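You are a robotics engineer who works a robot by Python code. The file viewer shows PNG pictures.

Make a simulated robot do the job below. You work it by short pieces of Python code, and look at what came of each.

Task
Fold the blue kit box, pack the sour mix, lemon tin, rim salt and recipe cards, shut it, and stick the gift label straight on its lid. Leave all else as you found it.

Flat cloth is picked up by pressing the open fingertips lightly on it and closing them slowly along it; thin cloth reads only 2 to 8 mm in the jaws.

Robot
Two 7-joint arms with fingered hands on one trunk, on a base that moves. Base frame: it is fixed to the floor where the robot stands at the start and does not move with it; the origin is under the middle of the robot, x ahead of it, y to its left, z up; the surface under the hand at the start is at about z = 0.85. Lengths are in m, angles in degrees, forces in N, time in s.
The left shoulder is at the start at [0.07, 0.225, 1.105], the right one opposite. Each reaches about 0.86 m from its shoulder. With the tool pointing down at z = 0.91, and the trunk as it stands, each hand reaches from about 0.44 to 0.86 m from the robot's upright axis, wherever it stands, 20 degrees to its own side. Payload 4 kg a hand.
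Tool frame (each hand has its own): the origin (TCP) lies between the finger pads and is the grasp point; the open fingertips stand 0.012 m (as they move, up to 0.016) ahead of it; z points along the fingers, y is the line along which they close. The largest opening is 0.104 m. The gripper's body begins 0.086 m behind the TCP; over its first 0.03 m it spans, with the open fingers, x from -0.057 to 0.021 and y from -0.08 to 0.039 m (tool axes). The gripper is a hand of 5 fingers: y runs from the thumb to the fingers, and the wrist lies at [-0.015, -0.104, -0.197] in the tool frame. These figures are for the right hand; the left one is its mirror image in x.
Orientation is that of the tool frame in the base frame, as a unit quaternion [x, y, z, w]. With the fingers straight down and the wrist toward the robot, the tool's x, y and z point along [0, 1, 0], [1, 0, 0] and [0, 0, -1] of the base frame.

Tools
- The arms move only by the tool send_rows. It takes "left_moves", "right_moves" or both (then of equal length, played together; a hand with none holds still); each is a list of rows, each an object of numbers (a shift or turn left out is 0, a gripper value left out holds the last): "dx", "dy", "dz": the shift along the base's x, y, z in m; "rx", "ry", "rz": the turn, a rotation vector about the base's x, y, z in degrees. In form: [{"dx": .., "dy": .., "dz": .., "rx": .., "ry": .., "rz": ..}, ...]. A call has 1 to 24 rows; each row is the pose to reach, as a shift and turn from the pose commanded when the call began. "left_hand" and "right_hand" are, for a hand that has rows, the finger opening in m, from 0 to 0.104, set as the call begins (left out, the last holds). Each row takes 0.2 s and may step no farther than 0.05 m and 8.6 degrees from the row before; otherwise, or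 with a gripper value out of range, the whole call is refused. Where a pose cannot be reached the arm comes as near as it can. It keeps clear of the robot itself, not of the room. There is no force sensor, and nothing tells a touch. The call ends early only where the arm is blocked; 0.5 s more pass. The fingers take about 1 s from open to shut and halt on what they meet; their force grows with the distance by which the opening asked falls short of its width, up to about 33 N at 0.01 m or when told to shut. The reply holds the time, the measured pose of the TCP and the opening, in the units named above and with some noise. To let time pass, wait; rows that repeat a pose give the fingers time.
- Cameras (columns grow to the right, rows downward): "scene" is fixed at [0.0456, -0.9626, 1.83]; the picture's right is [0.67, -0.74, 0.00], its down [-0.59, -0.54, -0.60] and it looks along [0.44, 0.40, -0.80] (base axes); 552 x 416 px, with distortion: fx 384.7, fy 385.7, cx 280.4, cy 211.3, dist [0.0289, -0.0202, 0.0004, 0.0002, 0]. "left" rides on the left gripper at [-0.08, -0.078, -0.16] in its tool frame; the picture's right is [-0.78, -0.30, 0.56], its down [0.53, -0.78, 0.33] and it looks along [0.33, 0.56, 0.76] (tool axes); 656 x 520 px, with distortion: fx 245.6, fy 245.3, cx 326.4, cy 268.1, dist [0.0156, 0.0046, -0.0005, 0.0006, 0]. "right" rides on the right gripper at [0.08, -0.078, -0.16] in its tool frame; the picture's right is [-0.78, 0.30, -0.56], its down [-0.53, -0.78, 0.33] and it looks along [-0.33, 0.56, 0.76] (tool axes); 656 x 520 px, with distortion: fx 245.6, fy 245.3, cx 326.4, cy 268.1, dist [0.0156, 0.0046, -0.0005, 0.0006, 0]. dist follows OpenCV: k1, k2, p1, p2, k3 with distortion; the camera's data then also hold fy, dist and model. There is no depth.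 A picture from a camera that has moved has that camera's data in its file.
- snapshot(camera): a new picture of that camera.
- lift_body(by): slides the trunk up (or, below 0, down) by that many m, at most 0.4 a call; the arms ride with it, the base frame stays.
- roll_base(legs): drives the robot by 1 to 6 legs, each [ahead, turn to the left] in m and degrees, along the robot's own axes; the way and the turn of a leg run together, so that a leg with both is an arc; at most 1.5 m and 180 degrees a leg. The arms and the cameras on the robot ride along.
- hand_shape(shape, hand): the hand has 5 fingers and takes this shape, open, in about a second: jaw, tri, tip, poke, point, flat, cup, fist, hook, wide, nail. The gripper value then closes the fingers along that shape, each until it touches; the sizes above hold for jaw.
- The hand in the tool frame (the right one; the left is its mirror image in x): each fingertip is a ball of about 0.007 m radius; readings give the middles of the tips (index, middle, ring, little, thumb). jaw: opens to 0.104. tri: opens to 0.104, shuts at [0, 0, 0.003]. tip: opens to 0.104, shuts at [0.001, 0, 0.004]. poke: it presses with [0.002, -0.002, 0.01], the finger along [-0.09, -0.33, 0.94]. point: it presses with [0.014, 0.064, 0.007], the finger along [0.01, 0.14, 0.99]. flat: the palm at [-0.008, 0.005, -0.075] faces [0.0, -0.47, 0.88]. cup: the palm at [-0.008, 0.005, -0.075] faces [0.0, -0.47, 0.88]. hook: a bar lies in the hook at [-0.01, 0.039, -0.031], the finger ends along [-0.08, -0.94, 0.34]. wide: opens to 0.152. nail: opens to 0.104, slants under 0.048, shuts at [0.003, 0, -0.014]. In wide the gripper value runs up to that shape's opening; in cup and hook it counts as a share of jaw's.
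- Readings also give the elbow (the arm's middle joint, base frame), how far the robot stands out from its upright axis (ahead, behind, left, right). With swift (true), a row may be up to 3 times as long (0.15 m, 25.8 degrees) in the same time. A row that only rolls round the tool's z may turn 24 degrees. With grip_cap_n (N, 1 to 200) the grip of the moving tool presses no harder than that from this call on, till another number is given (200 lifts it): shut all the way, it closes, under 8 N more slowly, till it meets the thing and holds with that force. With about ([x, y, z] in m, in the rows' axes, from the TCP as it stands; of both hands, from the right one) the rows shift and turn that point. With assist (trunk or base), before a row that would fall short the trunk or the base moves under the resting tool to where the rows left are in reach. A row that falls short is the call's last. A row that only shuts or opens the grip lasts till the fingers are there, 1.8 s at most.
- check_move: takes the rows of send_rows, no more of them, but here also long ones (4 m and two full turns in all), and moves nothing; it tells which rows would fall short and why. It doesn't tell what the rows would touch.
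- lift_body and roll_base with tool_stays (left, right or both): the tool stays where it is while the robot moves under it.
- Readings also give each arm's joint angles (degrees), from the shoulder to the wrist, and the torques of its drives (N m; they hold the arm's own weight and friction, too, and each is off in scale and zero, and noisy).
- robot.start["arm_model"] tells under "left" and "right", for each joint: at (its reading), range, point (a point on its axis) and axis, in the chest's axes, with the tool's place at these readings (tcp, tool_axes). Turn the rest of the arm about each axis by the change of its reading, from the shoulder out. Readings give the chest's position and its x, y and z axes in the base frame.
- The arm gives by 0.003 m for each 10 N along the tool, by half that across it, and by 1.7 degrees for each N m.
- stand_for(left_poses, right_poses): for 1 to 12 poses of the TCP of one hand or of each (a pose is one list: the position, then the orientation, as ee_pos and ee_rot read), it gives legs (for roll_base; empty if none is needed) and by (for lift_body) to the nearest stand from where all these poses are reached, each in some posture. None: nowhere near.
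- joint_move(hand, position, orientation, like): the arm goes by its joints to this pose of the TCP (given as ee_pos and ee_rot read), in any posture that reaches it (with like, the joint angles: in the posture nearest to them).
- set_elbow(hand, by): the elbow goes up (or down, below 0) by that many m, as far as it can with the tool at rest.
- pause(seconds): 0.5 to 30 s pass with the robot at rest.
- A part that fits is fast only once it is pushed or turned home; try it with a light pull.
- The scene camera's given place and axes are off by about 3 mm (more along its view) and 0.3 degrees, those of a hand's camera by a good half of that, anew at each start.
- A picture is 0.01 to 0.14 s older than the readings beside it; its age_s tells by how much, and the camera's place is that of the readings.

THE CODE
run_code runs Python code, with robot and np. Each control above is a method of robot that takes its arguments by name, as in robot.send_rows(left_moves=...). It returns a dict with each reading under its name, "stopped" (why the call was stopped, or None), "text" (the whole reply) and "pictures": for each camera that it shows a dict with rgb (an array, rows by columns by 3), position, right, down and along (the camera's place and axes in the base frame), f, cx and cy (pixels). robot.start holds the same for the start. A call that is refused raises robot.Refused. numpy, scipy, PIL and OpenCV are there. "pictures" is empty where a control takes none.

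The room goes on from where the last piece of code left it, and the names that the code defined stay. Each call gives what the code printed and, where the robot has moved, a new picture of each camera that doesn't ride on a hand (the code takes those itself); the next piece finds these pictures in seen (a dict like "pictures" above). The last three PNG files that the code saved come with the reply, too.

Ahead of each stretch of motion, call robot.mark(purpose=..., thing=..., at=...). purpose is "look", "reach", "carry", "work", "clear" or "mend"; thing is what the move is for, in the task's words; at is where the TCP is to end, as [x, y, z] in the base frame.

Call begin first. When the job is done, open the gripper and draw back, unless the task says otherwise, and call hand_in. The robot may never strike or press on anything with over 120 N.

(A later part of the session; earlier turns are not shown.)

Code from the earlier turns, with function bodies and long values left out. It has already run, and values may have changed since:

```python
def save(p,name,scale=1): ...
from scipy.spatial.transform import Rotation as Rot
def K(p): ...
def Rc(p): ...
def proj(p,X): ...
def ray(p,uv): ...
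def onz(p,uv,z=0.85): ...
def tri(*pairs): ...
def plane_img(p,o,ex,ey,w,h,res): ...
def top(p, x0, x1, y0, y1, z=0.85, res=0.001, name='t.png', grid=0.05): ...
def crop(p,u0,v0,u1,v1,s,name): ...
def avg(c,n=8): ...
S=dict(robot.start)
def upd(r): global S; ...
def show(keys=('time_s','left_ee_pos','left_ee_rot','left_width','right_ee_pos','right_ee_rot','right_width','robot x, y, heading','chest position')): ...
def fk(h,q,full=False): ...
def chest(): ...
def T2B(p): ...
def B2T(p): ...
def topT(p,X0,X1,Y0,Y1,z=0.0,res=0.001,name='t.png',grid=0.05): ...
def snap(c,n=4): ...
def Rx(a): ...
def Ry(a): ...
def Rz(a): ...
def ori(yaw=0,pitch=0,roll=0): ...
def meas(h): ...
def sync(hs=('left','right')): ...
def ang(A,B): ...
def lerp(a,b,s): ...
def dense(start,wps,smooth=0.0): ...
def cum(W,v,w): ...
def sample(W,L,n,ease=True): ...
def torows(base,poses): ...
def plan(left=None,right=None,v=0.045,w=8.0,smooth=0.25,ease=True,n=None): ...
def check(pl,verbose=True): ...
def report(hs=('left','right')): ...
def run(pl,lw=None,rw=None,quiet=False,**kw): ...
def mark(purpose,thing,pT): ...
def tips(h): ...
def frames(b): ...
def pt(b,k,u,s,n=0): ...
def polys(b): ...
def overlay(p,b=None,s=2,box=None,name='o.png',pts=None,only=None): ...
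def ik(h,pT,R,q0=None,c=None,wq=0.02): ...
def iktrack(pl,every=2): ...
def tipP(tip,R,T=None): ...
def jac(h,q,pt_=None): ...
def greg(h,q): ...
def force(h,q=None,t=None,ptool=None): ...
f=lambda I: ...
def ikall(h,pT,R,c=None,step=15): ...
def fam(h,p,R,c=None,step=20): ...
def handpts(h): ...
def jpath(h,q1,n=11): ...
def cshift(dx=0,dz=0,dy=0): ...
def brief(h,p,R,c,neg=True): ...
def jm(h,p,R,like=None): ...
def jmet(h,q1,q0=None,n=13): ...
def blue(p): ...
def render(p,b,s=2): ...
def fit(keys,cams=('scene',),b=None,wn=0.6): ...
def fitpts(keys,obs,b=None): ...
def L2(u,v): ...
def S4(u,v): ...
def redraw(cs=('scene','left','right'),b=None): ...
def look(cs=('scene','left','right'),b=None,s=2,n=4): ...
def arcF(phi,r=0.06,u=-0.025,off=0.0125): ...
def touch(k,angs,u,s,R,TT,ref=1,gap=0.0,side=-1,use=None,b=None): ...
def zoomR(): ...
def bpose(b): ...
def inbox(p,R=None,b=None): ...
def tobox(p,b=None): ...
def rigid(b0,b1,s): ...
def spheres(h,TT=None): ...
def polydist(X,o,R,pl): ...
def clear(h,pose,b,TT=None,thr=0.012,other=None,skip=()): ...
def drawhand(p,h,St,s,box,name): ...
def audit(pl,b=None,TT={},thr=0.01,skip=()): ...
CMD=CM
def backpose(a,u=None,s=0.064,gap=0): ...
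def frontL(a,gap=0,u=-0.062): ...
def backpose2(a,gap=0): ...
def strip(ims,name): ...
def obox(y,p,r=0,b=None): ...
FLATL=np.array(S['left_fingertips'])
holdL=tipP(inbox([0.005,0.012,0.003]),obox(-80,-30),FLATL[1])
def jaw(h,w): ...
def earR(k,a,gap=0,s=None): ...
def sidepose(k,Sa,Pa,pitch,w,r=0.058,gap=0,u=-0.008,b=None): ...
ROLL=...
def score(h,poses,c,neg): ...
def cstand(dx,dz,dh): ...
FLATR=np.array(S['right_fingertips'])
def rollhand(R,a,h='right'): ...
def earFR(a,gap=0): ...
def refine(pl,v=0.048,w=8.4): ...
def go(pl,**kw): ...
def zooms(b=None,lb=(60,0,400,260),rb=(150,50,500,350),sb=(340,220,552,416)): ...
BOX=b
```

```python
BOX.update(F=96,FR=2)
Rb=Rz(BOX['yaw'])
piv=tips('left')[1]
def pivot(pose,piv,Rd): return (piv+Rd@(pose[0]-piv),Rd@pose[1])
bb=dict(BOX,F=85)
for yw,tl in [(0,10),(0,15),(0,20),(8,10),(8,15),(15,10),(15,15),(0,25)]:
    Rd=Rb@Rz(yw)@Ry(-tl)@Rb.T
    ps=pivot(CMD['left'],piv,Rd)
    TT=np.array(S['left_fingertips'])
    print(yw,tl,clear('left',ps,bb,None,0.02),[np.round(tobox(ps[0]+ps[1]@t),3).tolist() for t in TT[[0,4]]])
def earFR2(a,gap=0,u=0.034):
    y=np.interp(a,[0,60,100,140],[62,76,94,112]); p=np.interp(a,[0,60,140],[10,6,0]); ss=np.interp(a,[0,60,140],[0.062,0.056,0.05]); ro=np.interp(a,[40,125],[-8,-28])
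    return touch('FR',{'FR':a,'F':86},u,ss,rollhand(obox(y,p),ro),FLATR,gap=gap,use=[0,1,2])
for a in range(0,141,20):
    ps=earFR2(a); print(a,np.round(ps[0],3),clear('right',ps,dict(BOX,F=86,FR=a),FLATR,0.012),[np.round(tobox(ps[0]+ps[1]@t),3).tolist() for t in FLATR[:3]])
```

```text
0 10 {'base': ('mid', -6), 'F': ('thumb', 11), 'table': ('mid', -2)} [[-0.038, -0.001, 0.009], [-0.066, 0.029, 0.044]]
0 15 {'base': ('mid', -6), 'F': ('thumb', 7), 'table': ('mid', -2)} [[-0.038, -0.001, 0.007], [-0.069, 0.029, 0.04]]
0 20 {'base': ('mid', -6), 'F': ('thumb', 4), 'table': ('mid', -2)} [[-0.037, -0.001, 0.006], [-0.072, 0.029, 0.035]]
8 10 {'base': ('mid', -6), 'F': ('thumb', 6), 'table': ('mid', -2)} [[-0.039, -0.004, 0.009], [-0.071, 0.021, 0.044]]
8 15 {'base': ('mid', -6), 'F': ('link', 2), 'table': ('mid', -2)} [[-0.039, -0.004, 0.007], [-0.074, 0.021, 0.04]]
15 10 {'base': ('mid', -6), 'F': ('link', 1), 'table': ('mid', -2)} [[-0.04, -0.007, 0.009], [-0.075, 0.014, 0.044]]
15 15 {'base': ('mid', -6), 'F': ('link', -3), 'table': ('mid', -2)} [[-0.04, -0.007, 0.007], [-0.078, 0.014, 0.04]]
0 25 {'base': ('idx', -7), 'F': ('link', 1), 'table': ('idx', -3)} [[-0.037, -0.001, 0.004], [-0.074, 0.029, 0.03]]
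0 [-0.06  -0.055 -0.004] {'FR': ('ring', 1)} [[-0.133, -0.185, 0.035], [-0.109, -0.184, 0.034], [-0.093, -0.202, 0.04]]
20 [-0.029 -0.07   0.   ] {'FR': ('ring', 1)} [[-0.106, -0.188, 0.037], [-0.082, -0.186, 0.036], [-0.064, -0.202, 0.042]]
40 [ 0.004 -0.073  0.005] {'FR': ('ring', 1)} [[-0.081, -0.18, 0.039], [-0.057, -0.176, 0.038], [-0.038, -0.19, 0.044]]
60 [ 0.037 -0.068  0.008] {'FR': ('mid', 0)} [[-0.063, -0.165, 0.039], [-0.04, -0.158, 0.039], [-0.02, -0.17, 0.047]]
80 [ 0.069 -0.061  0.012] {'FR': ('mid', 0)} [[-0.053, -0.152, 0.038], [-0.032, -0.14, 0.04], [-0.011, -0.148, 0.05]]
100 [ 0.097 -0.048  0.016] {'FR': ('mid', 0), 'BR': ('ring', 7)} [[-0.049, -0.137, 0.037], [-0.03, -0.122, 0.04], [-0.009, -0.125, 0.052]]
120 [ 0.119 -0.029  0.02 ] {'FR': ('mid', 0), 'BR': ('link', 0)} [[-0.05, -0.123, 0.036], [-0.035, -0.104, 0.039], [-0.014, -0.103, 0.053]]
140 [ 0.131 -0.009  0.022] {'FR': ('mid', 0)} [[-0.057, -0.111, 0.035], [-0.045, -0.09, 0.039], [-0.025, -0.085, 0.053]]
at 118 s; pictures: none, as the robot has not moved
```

```python
def earFR2(a,gap=0,u=0.036):
    y=np.interp(a,[0,60,100,140],[62,76,94,110]); p=np.interp(a,[0,60,140],[10,6,0]); ss=np.interp(a,[0,60,140],[0.06,0.055,0.048]); ro=np.interp(a,[30,115],[-12,-36])
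    return touch('FR',{'FR':a,'F':86},u,ss,rollhand(obox(y,p),ro),FLATR,gap=gap,use=[0,1,2])
for a in range(60,141,20):
    ps=earFR2(a); print(a,clear('right',ps,dict(BOX,F=86,FR=a),FLATR,0.012))
Rd=Rb@Rz(17)@Ry(-10)@Rb.T
holdL2=pivot(CMD['left'],piv,Rd); holdL2=(holdL2[0]+[0,0,-0.002],holdL2[1])
e0=earFR2(0,gap=0.012)
back=(CMD['right'][0]+Rb@[-0.028,-0.03,-0.005],Rot.from_rotvec(0.3*Rot.from_matrix(e0[1]@CMD['right'][1].T).as_rotvec()).as_matrix()@CMD['right'][1])
pl=plan(left=[CMD['left'],holdL2],right=[back,e0],v=0.03,w=6)
print(len(pl['right']))
n=len(pl['right']); 
audit({'right':pl['right']},[dict(BOX,F=96-11*i/(n-1)) for i in range(n)])
print(check(pl)['text'][:300])
pl2=plan(right=[earFR2(a) for a in range(0,136,15)],v=0.025,w=6)
print(len(pl2['right']))
print(check({'right':pl['right']+pl2['right']})['text'][:600])
```

```text
60 {'FR': ('ring', 0)}
80 {'FR': ('mid', 0)}
100 {'FR': ('mid', 0), 'BR': ('lit', 9)}
120 {'FR': ('mid', 0), 'BR': ('lit', 7)}
140 {'FR': ('mid', 0)}
8
right 0 {'F': ('ring', 0), 'FR': ('link', 5)}
right 1 {'F': ('ring', 3), 'FR': ('ring', 3)}
right 2 {'FR': ('lit', 0)}
right 3 {'FR': ('lit', -3)}
right 4 {'FR': ('lit', 0)}
right 5 {'FR': ('lit', 7)}
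every row is in reach
left fingertips at the last pose, as now bent (base frame): [[0.501, -0.945, 0.858], [0.522, -0.957, 0.853], [0.544, -0.956, 0.865], [0.565, -0.951, 0.889], [0.474, -0.914, 0.892]]
right fingertips at the last pose, as now bent (base frame): [[0.339, -1.071, 0.885], [0.362, -1.079, 0.885], [0.371, -1.101, 0.893], [0.367, -1.132, 0.906], [0.287, -1.078, 0.894]]
every row is in reach
left fingertips at the last pose, as now bent (base frame): [[0.501, -0.945, 0.858], [0.522, -0.957, 0.853], [0.544, -0.956, 0.865], [0.565, -0.951, 0.889], [0.474, -0.914, 0.892]]
right fingertips at the last pose, as now bent (base frame): [[0.339, -1.071, 0.885], [0.362, -1.
18
every row is in reach
right fingertips at the last pose, as now bent (base frame): [[0.447, -1.039, 0.885], [0.466, -1.024, 0.89], [0.484, -1.027, 0.907], [0.501, -1.045, 0.931], [0.421, -1.085, 0.892]]
every row is in reach
right fingertips at the last pose, as now bent (base frame): [[0.447, -1.039, 0.885], [0.466, -1.024, 0.89], [0.484, -1.027, 0.907], [0.501, -1.045, 0.931], [0.421, -1.085, 0.892]]
at 118 s; pictures: scene
```

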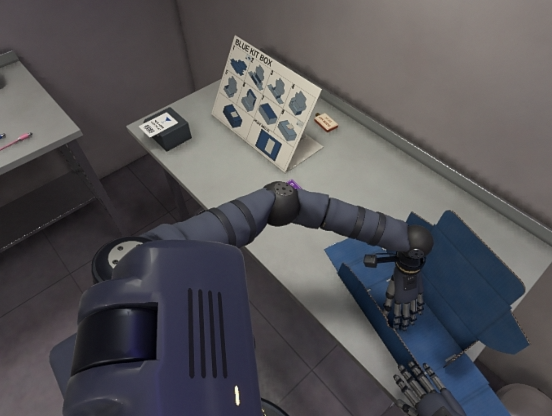

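```python
back=(CMD['right'][0]+Rb@[-0.045,-0.022,0.0],back[1])
pl=plan(left=[CMD['left'],holdL2],right=[back,e0],v=0.03,w=6)
n=len(pl['right']); 
audit({'right':pl['right']},[dict(BOX,F=96-11*i/(n-1)) for i in range(n)])
mark('mend','front wall of the blue kit box',e0[0])
go(pl)
BOX.update(F=85)
print(force('left'))
look()
```

```text
right 0 {'F': ('lit', 3), 'FR': ('lit', 5)}
right 1 {'FR': ('lit', 8)}
right 2 {'FR': ('lit', 9)}
right 3 {'FR': ('lit', 7)}
right 4 {'FR': ('lit', 7)}
right 5 {'FR': ('lit', 9)}
left T [0.1486 0.2632 0.0419] err mm [0.9 0.1 2.4] ang 1.3 w 0.0 q [74.2, 18.1, -97.0, 80.9, 70.9, -65.9, -29.1] tq [14.58, 0.49, 3.87, -0.32, -0.11, 0.17, 0.15]
right T [-0.0681 -0.0532 -0.0019] err mm [0.  0.1 0.6] ang 0.3 w 0.0 q [-30.6, 37.5, 8.6, 120.0, -112.2, 50.3, 119.9] tq [1.27, 5.84, 3.98, 6.05, 0.49, -0.77, -0.05]
[-1.9 -0.6  7.8]
at 120 s; pictures: scene, scene.png, left.png, right.png
```

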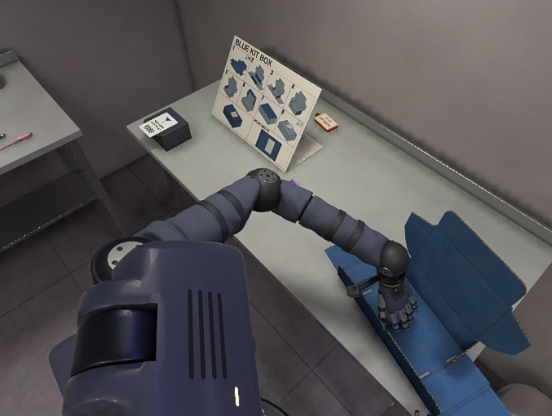

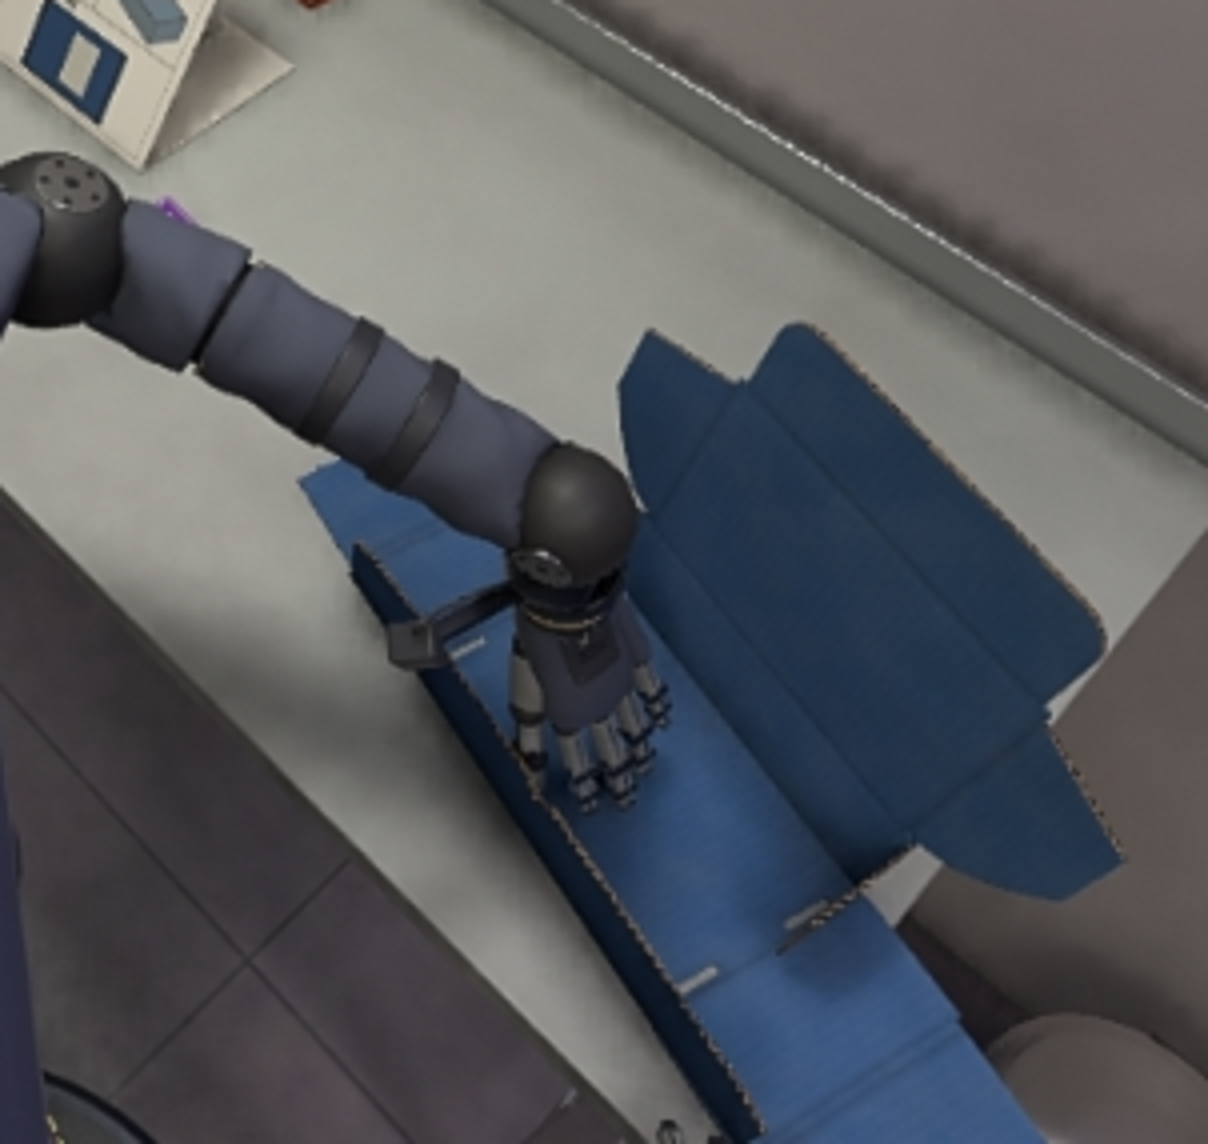

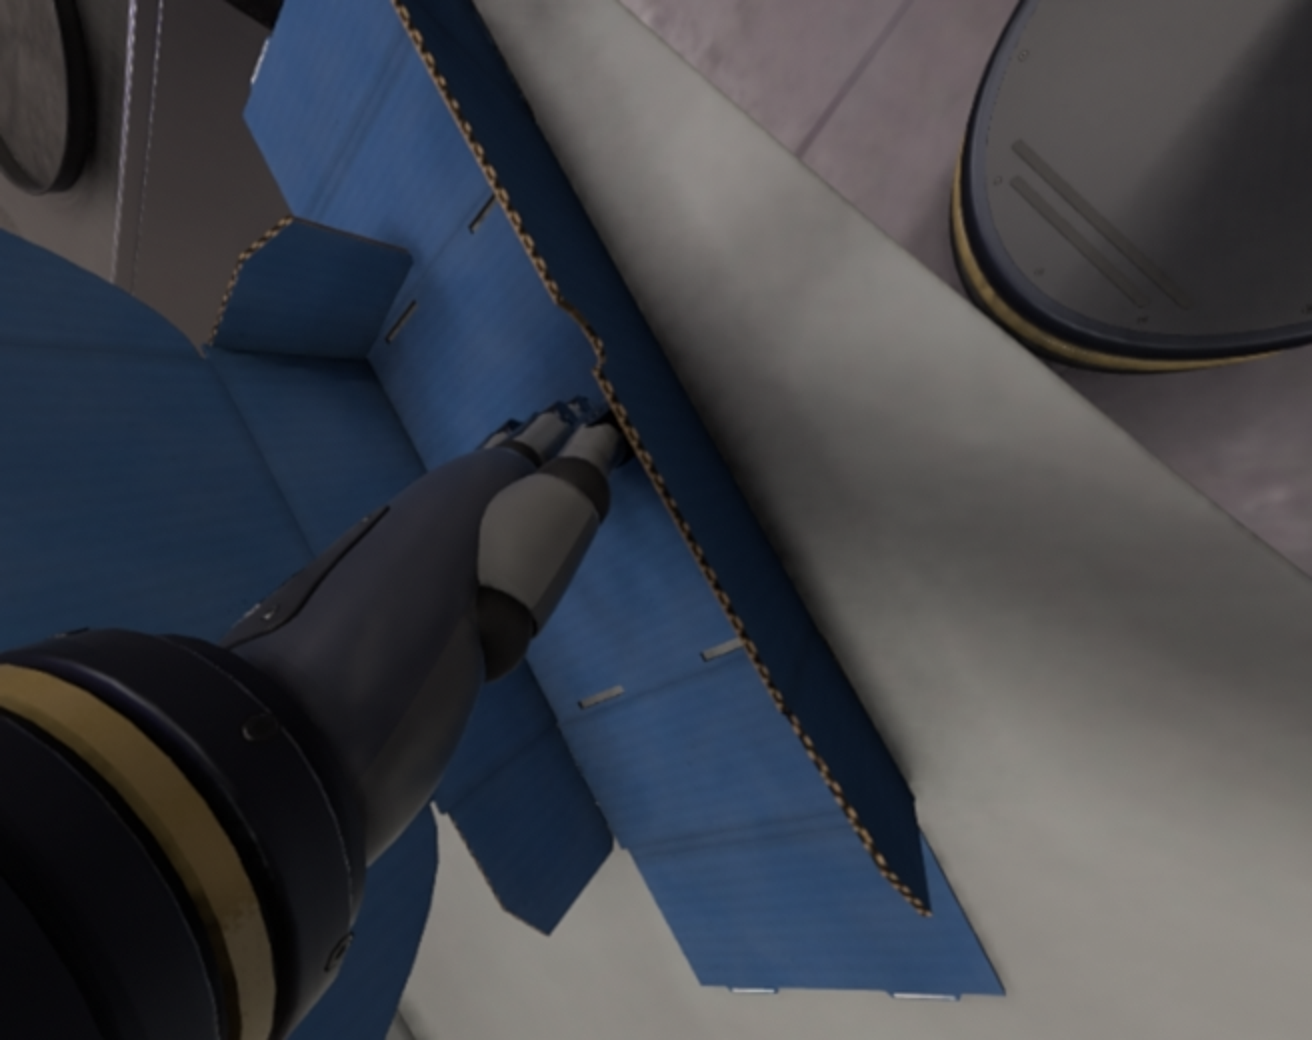

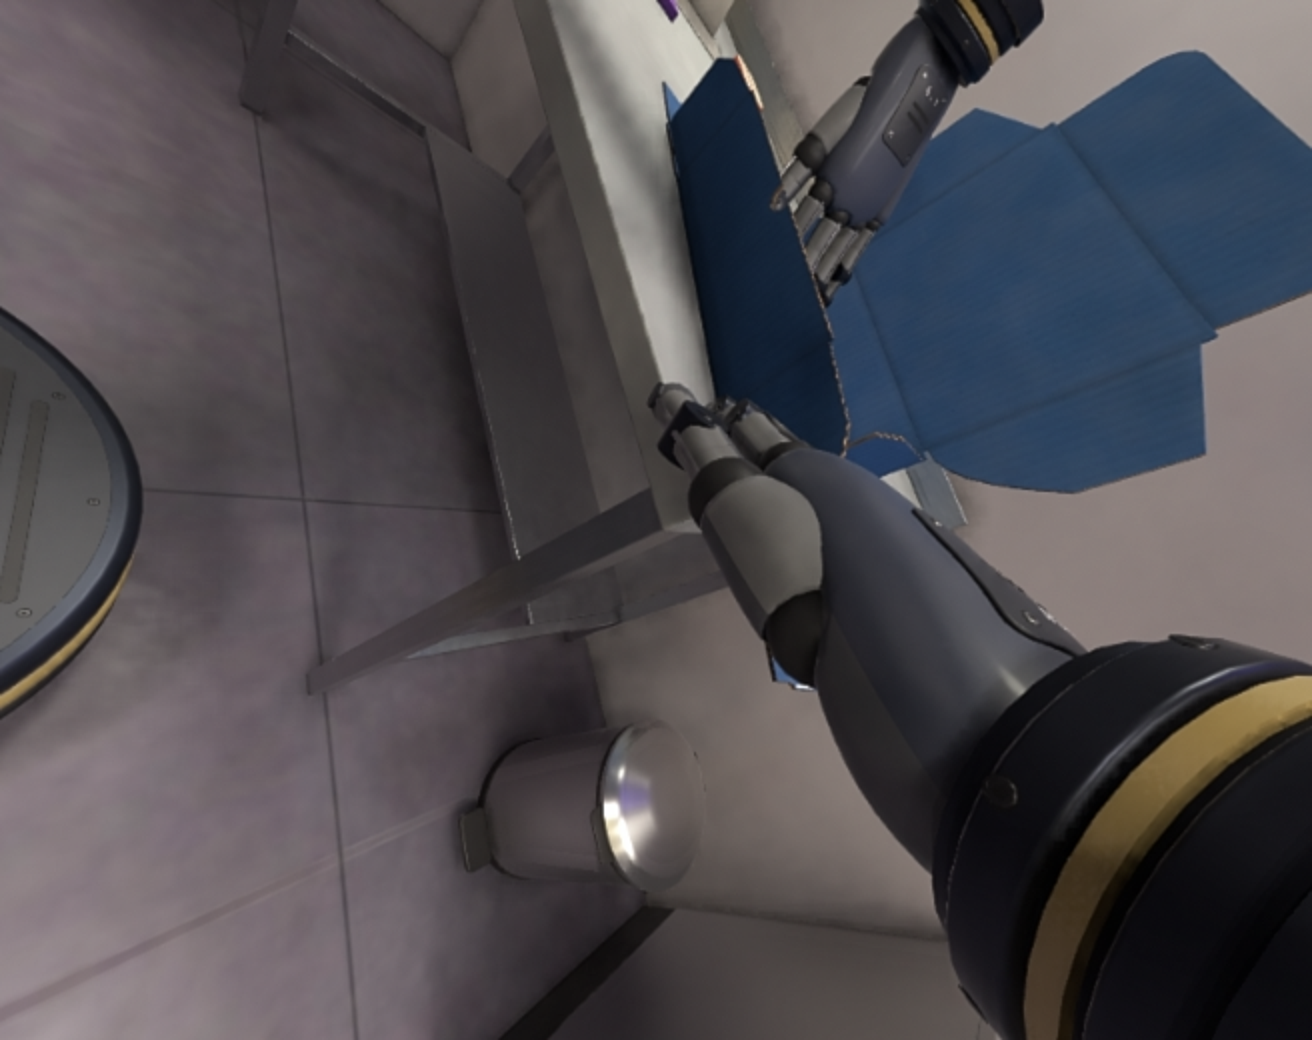

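```python
obs=[('left','FL',0.061,0.077,L2(929,914)),('left','F',0.011,0.0785,L2(598,376)),('left','F',-0.011,0.0785,L2(560,299)),
('left','IL',-0.076,0.0735,L2(1004,993)),('left','IL',0.076,0.0735,L2(700,984)),('left','IR',0.076,0.0735,L2(245,114)),('left','BL',0.061,0.077,L2(550,934)),('left','B',-0.1225,0,L2(368,357)),('left','BR',0.061,0.077,L2(291,215))]
b=fitpts(['x','y','yaw','F','B','BR'],obs)
b2=fit(['x','y','yaw'],('scene','right'),b)
redraw(b=b)
```

```text
{'x': 0.1615, 'y': 0.162, 'yaw': -15.5, 'F': 84.9, 'B': 87.3, 'BR': 85.1} [-1.7  4.9 -1.  -4.7 -0.2  0.4  0.5 -0.9  0.2 -1.2 -0.6  0.1 -0.4  2.9
 -0.1  0.4  0.1 -0.1]
{'x': 0.1643, 'y': 0.1669, 'yaw': -14.9} 10934
at 120 s; pictures: scene.png, left.png, right.png
```

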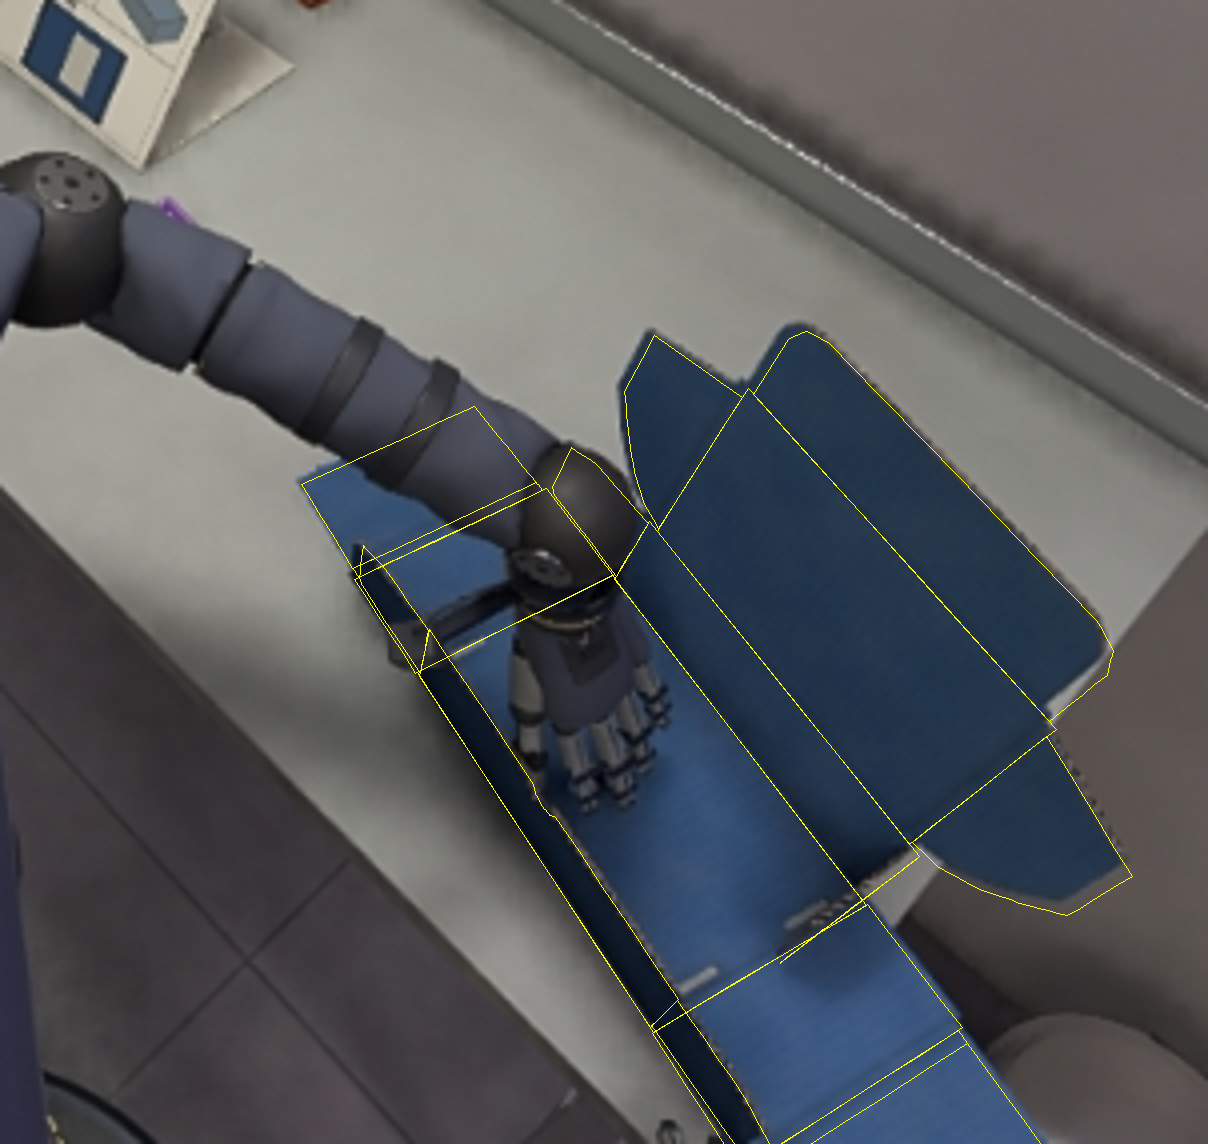

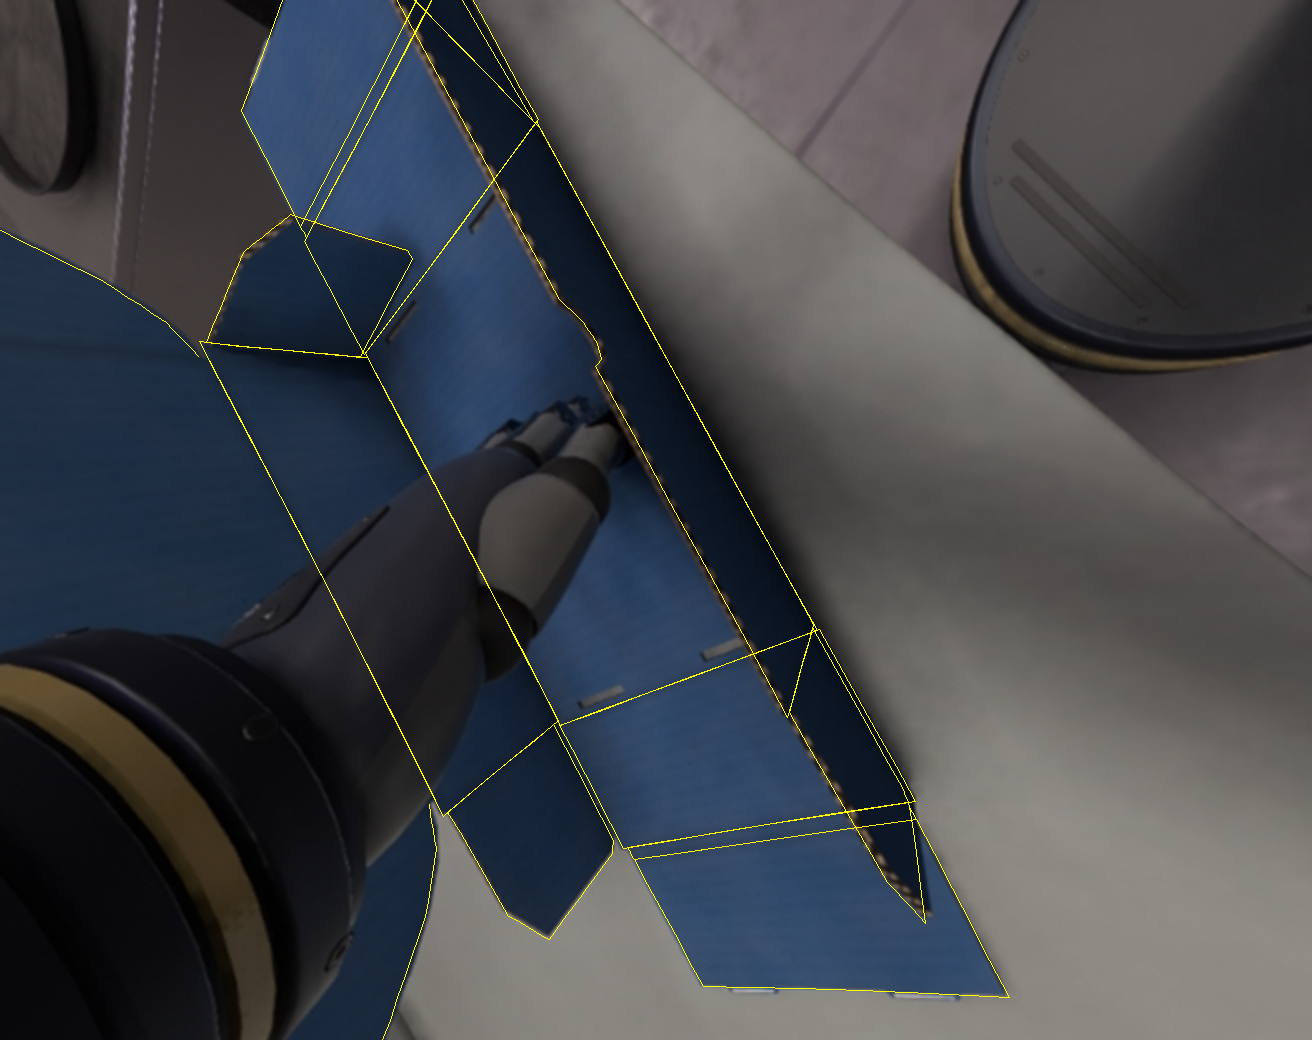

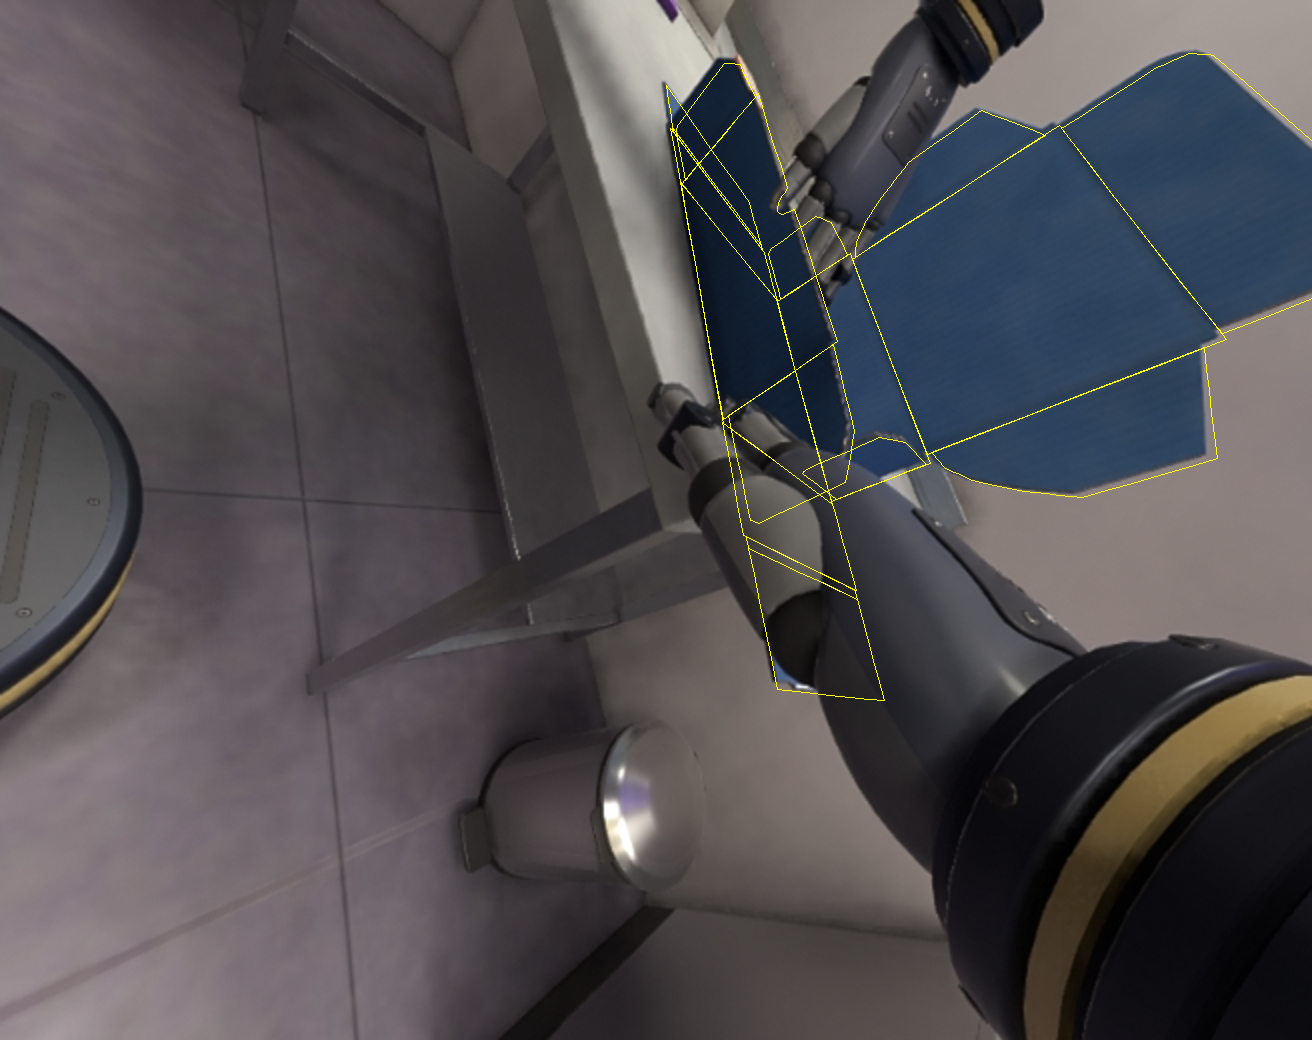

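```python
BOX.update(x=0.162,y=0.164,yaw=-15.3,F=85,B=87.5,BR=85,FR=0)
holdL2=(holdL2[0]+[0,0,-0.003],holdL2[1])
pl=plan(right=[earFR2(a) for a in (0,15,30,45,60)],v=0.02,w=6)
n=len(pl['right']); pl['left']=[holdL2]*n
mark('work','front-right ear of the blue kit box',earFR2(60)[0])
go(pl); BOX['FR']=60
print(force('left'),force('right'))
look(b=BOX); redraw()
```

```text
right T [ 0.0405 -0.0737  0.0123] err mm [-2.   0.9  0.7] ang 0.4 w 0.0 q [-1.8, 42.8, -5.7, 102.7, -105.7, 60.5, 104.6] tq [7.04, 7.68, 5.21, 5.23, 0.75, -0.78, -0.04]
left T [0.147  0.2604 0.0409] err mm [-0.7 -2.8  4.4] ang 2.2 w 0.0 q [73.9, 18.4, -96.6, 81.0, 71.0, -65.1, -29.4] tq [12.41, 1.47, 1.87, -1.2, -0.24, -0.47, -0.05]
[-2.  -3.1 12.1] [-1.6 -1.  -0.4]
at 123 s; pictures: scene, scene.png, left.png, right.png
```

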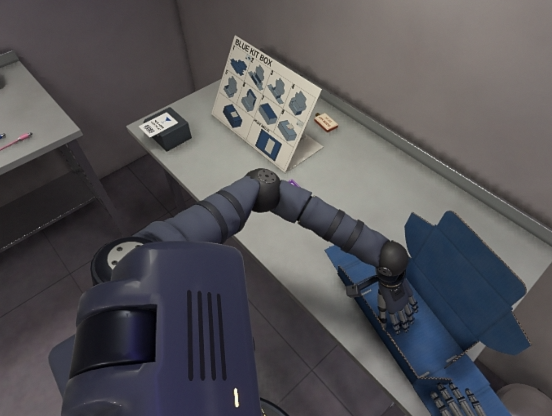

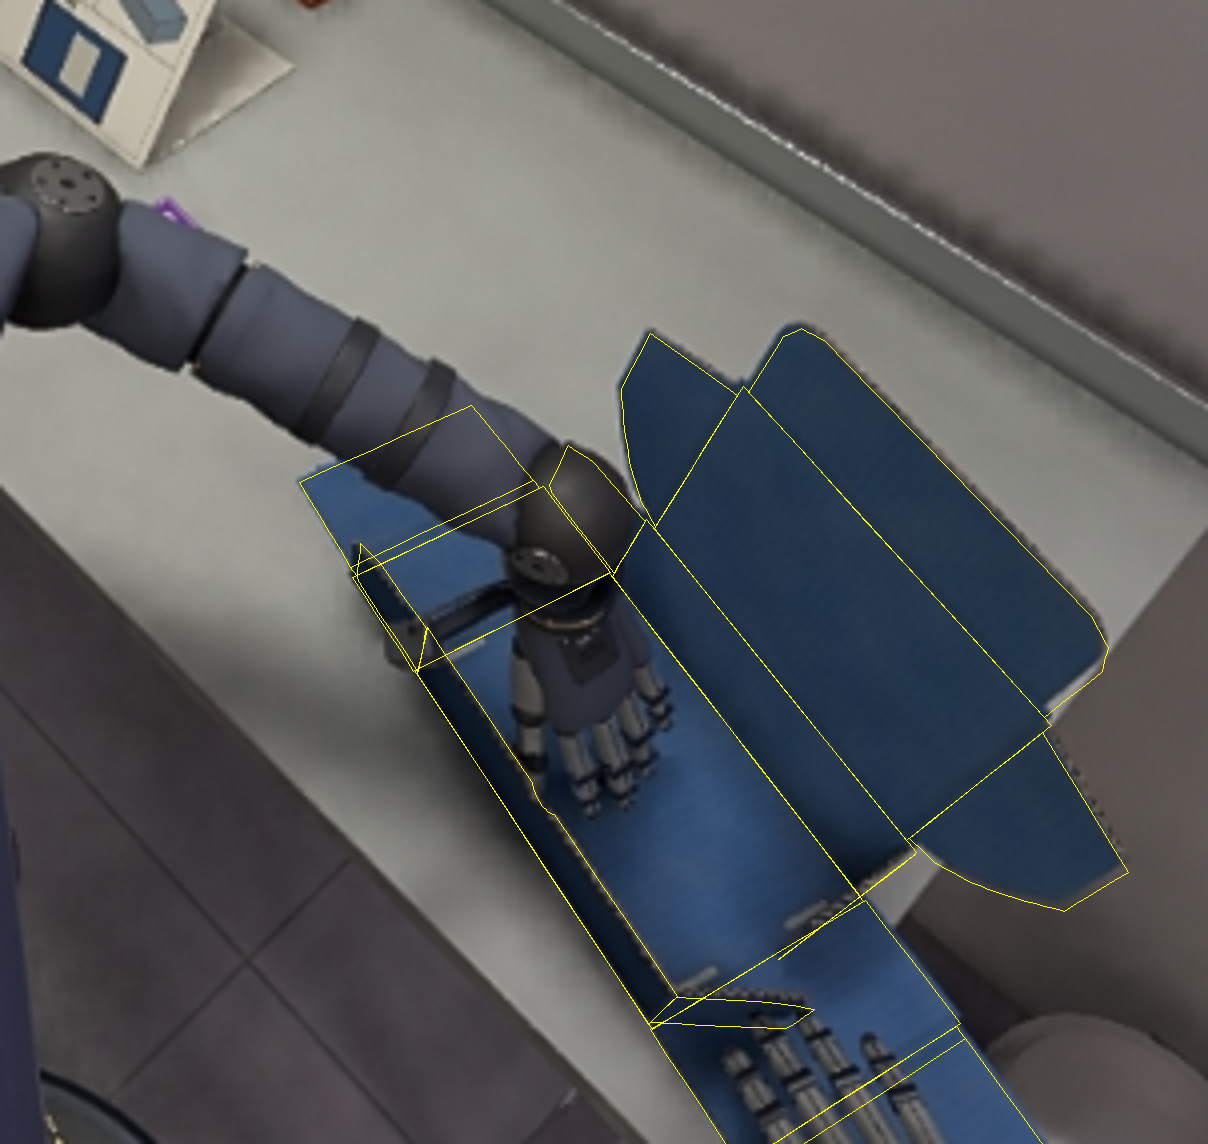

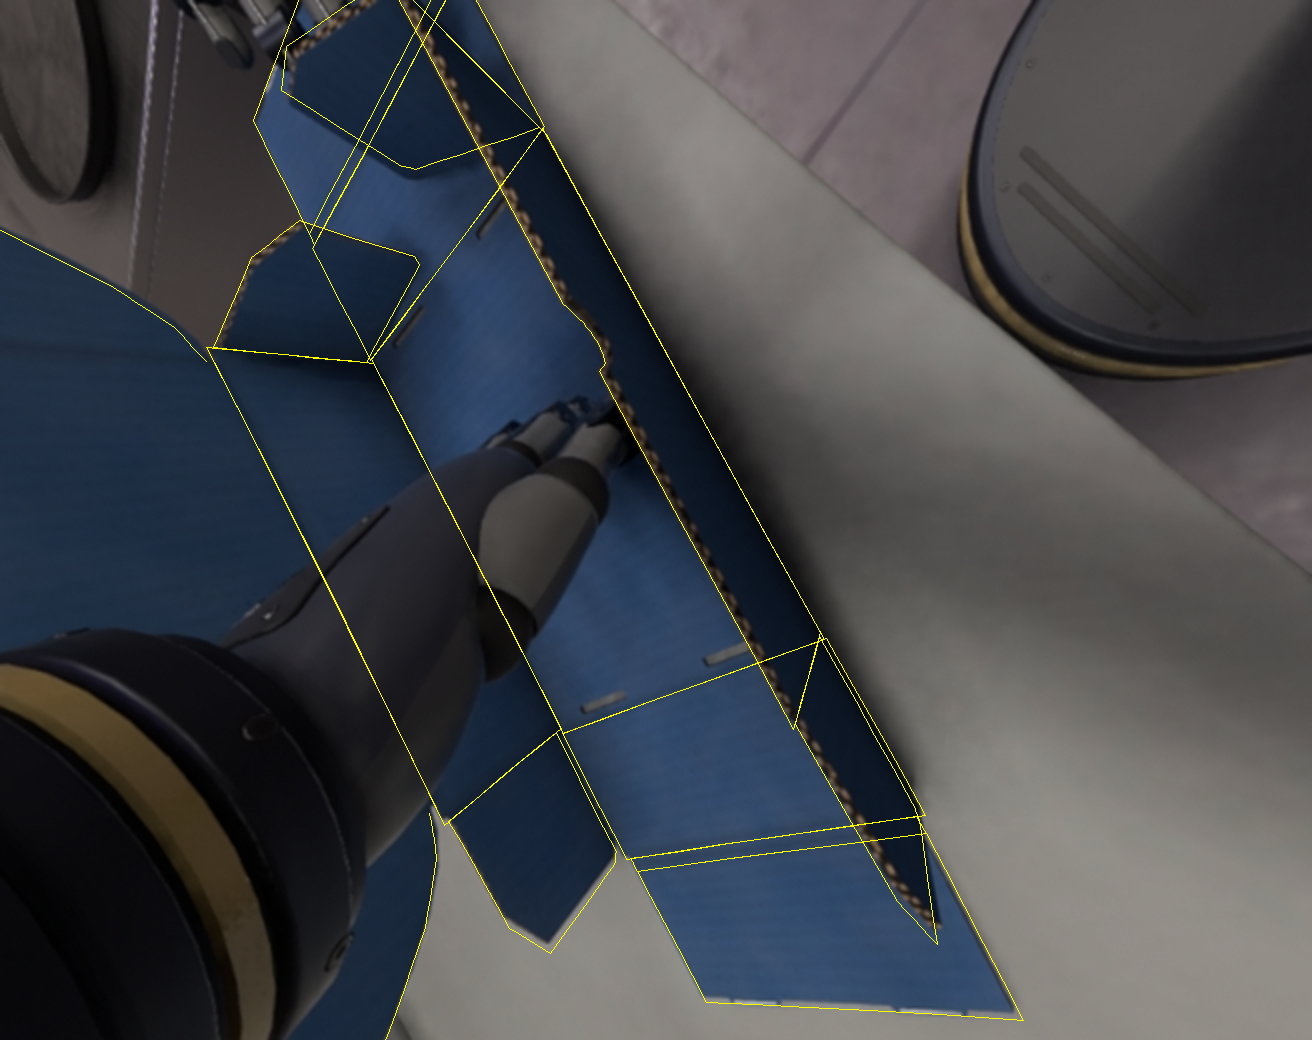

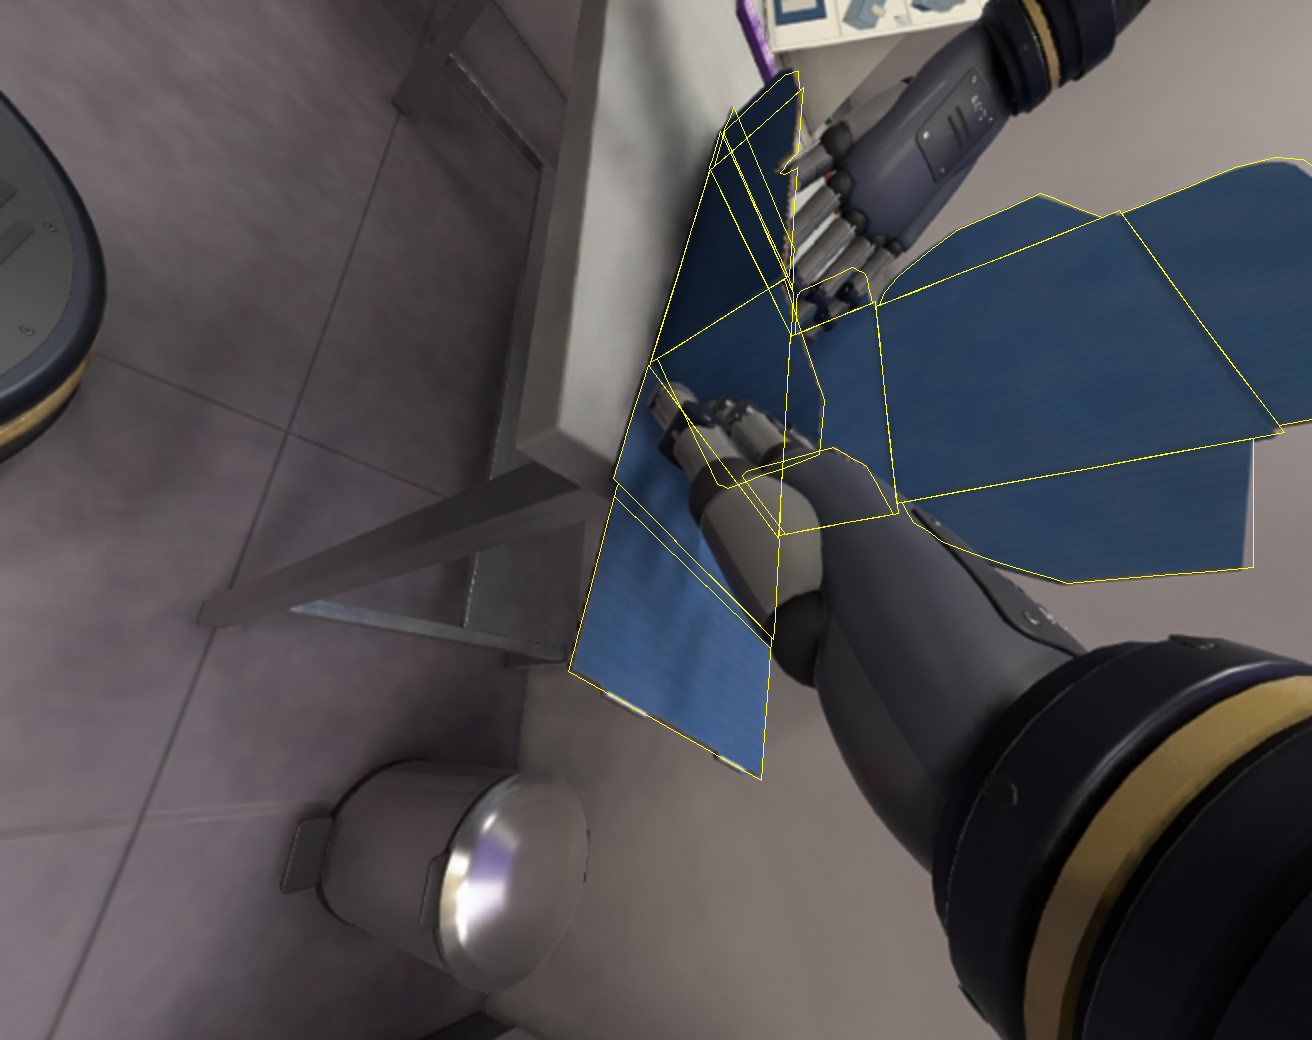

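```python
e1=earFR2(130)
pl=plan(right=[earFR2(a) for a in (75,90,105,118,130)],v=0.02,w=6)
mark('work','front-right ear of the blue kit box',e1[0])
go(pl); BOX['FR']=130
print(force('left'),force('right'))
look(b=BOX); redraw()
```

```text
right T [ 0.1283 -0.0213  0.0266] err mm [-0.9  0.2 -0. ] ang 0.3 w 0.0 q [24.2, 36.3, -22.4, 84.5, -100.1, 74.4, 67.9] tq [10.92, 4.8, 4.74, 5.56, 0.94, -0.41, 0.05]
[-2.  -2.9 12.1] [-0.6 -2.1  0. ]
at 125 s; pictures: scene, scene.png, left.png, right.png
```

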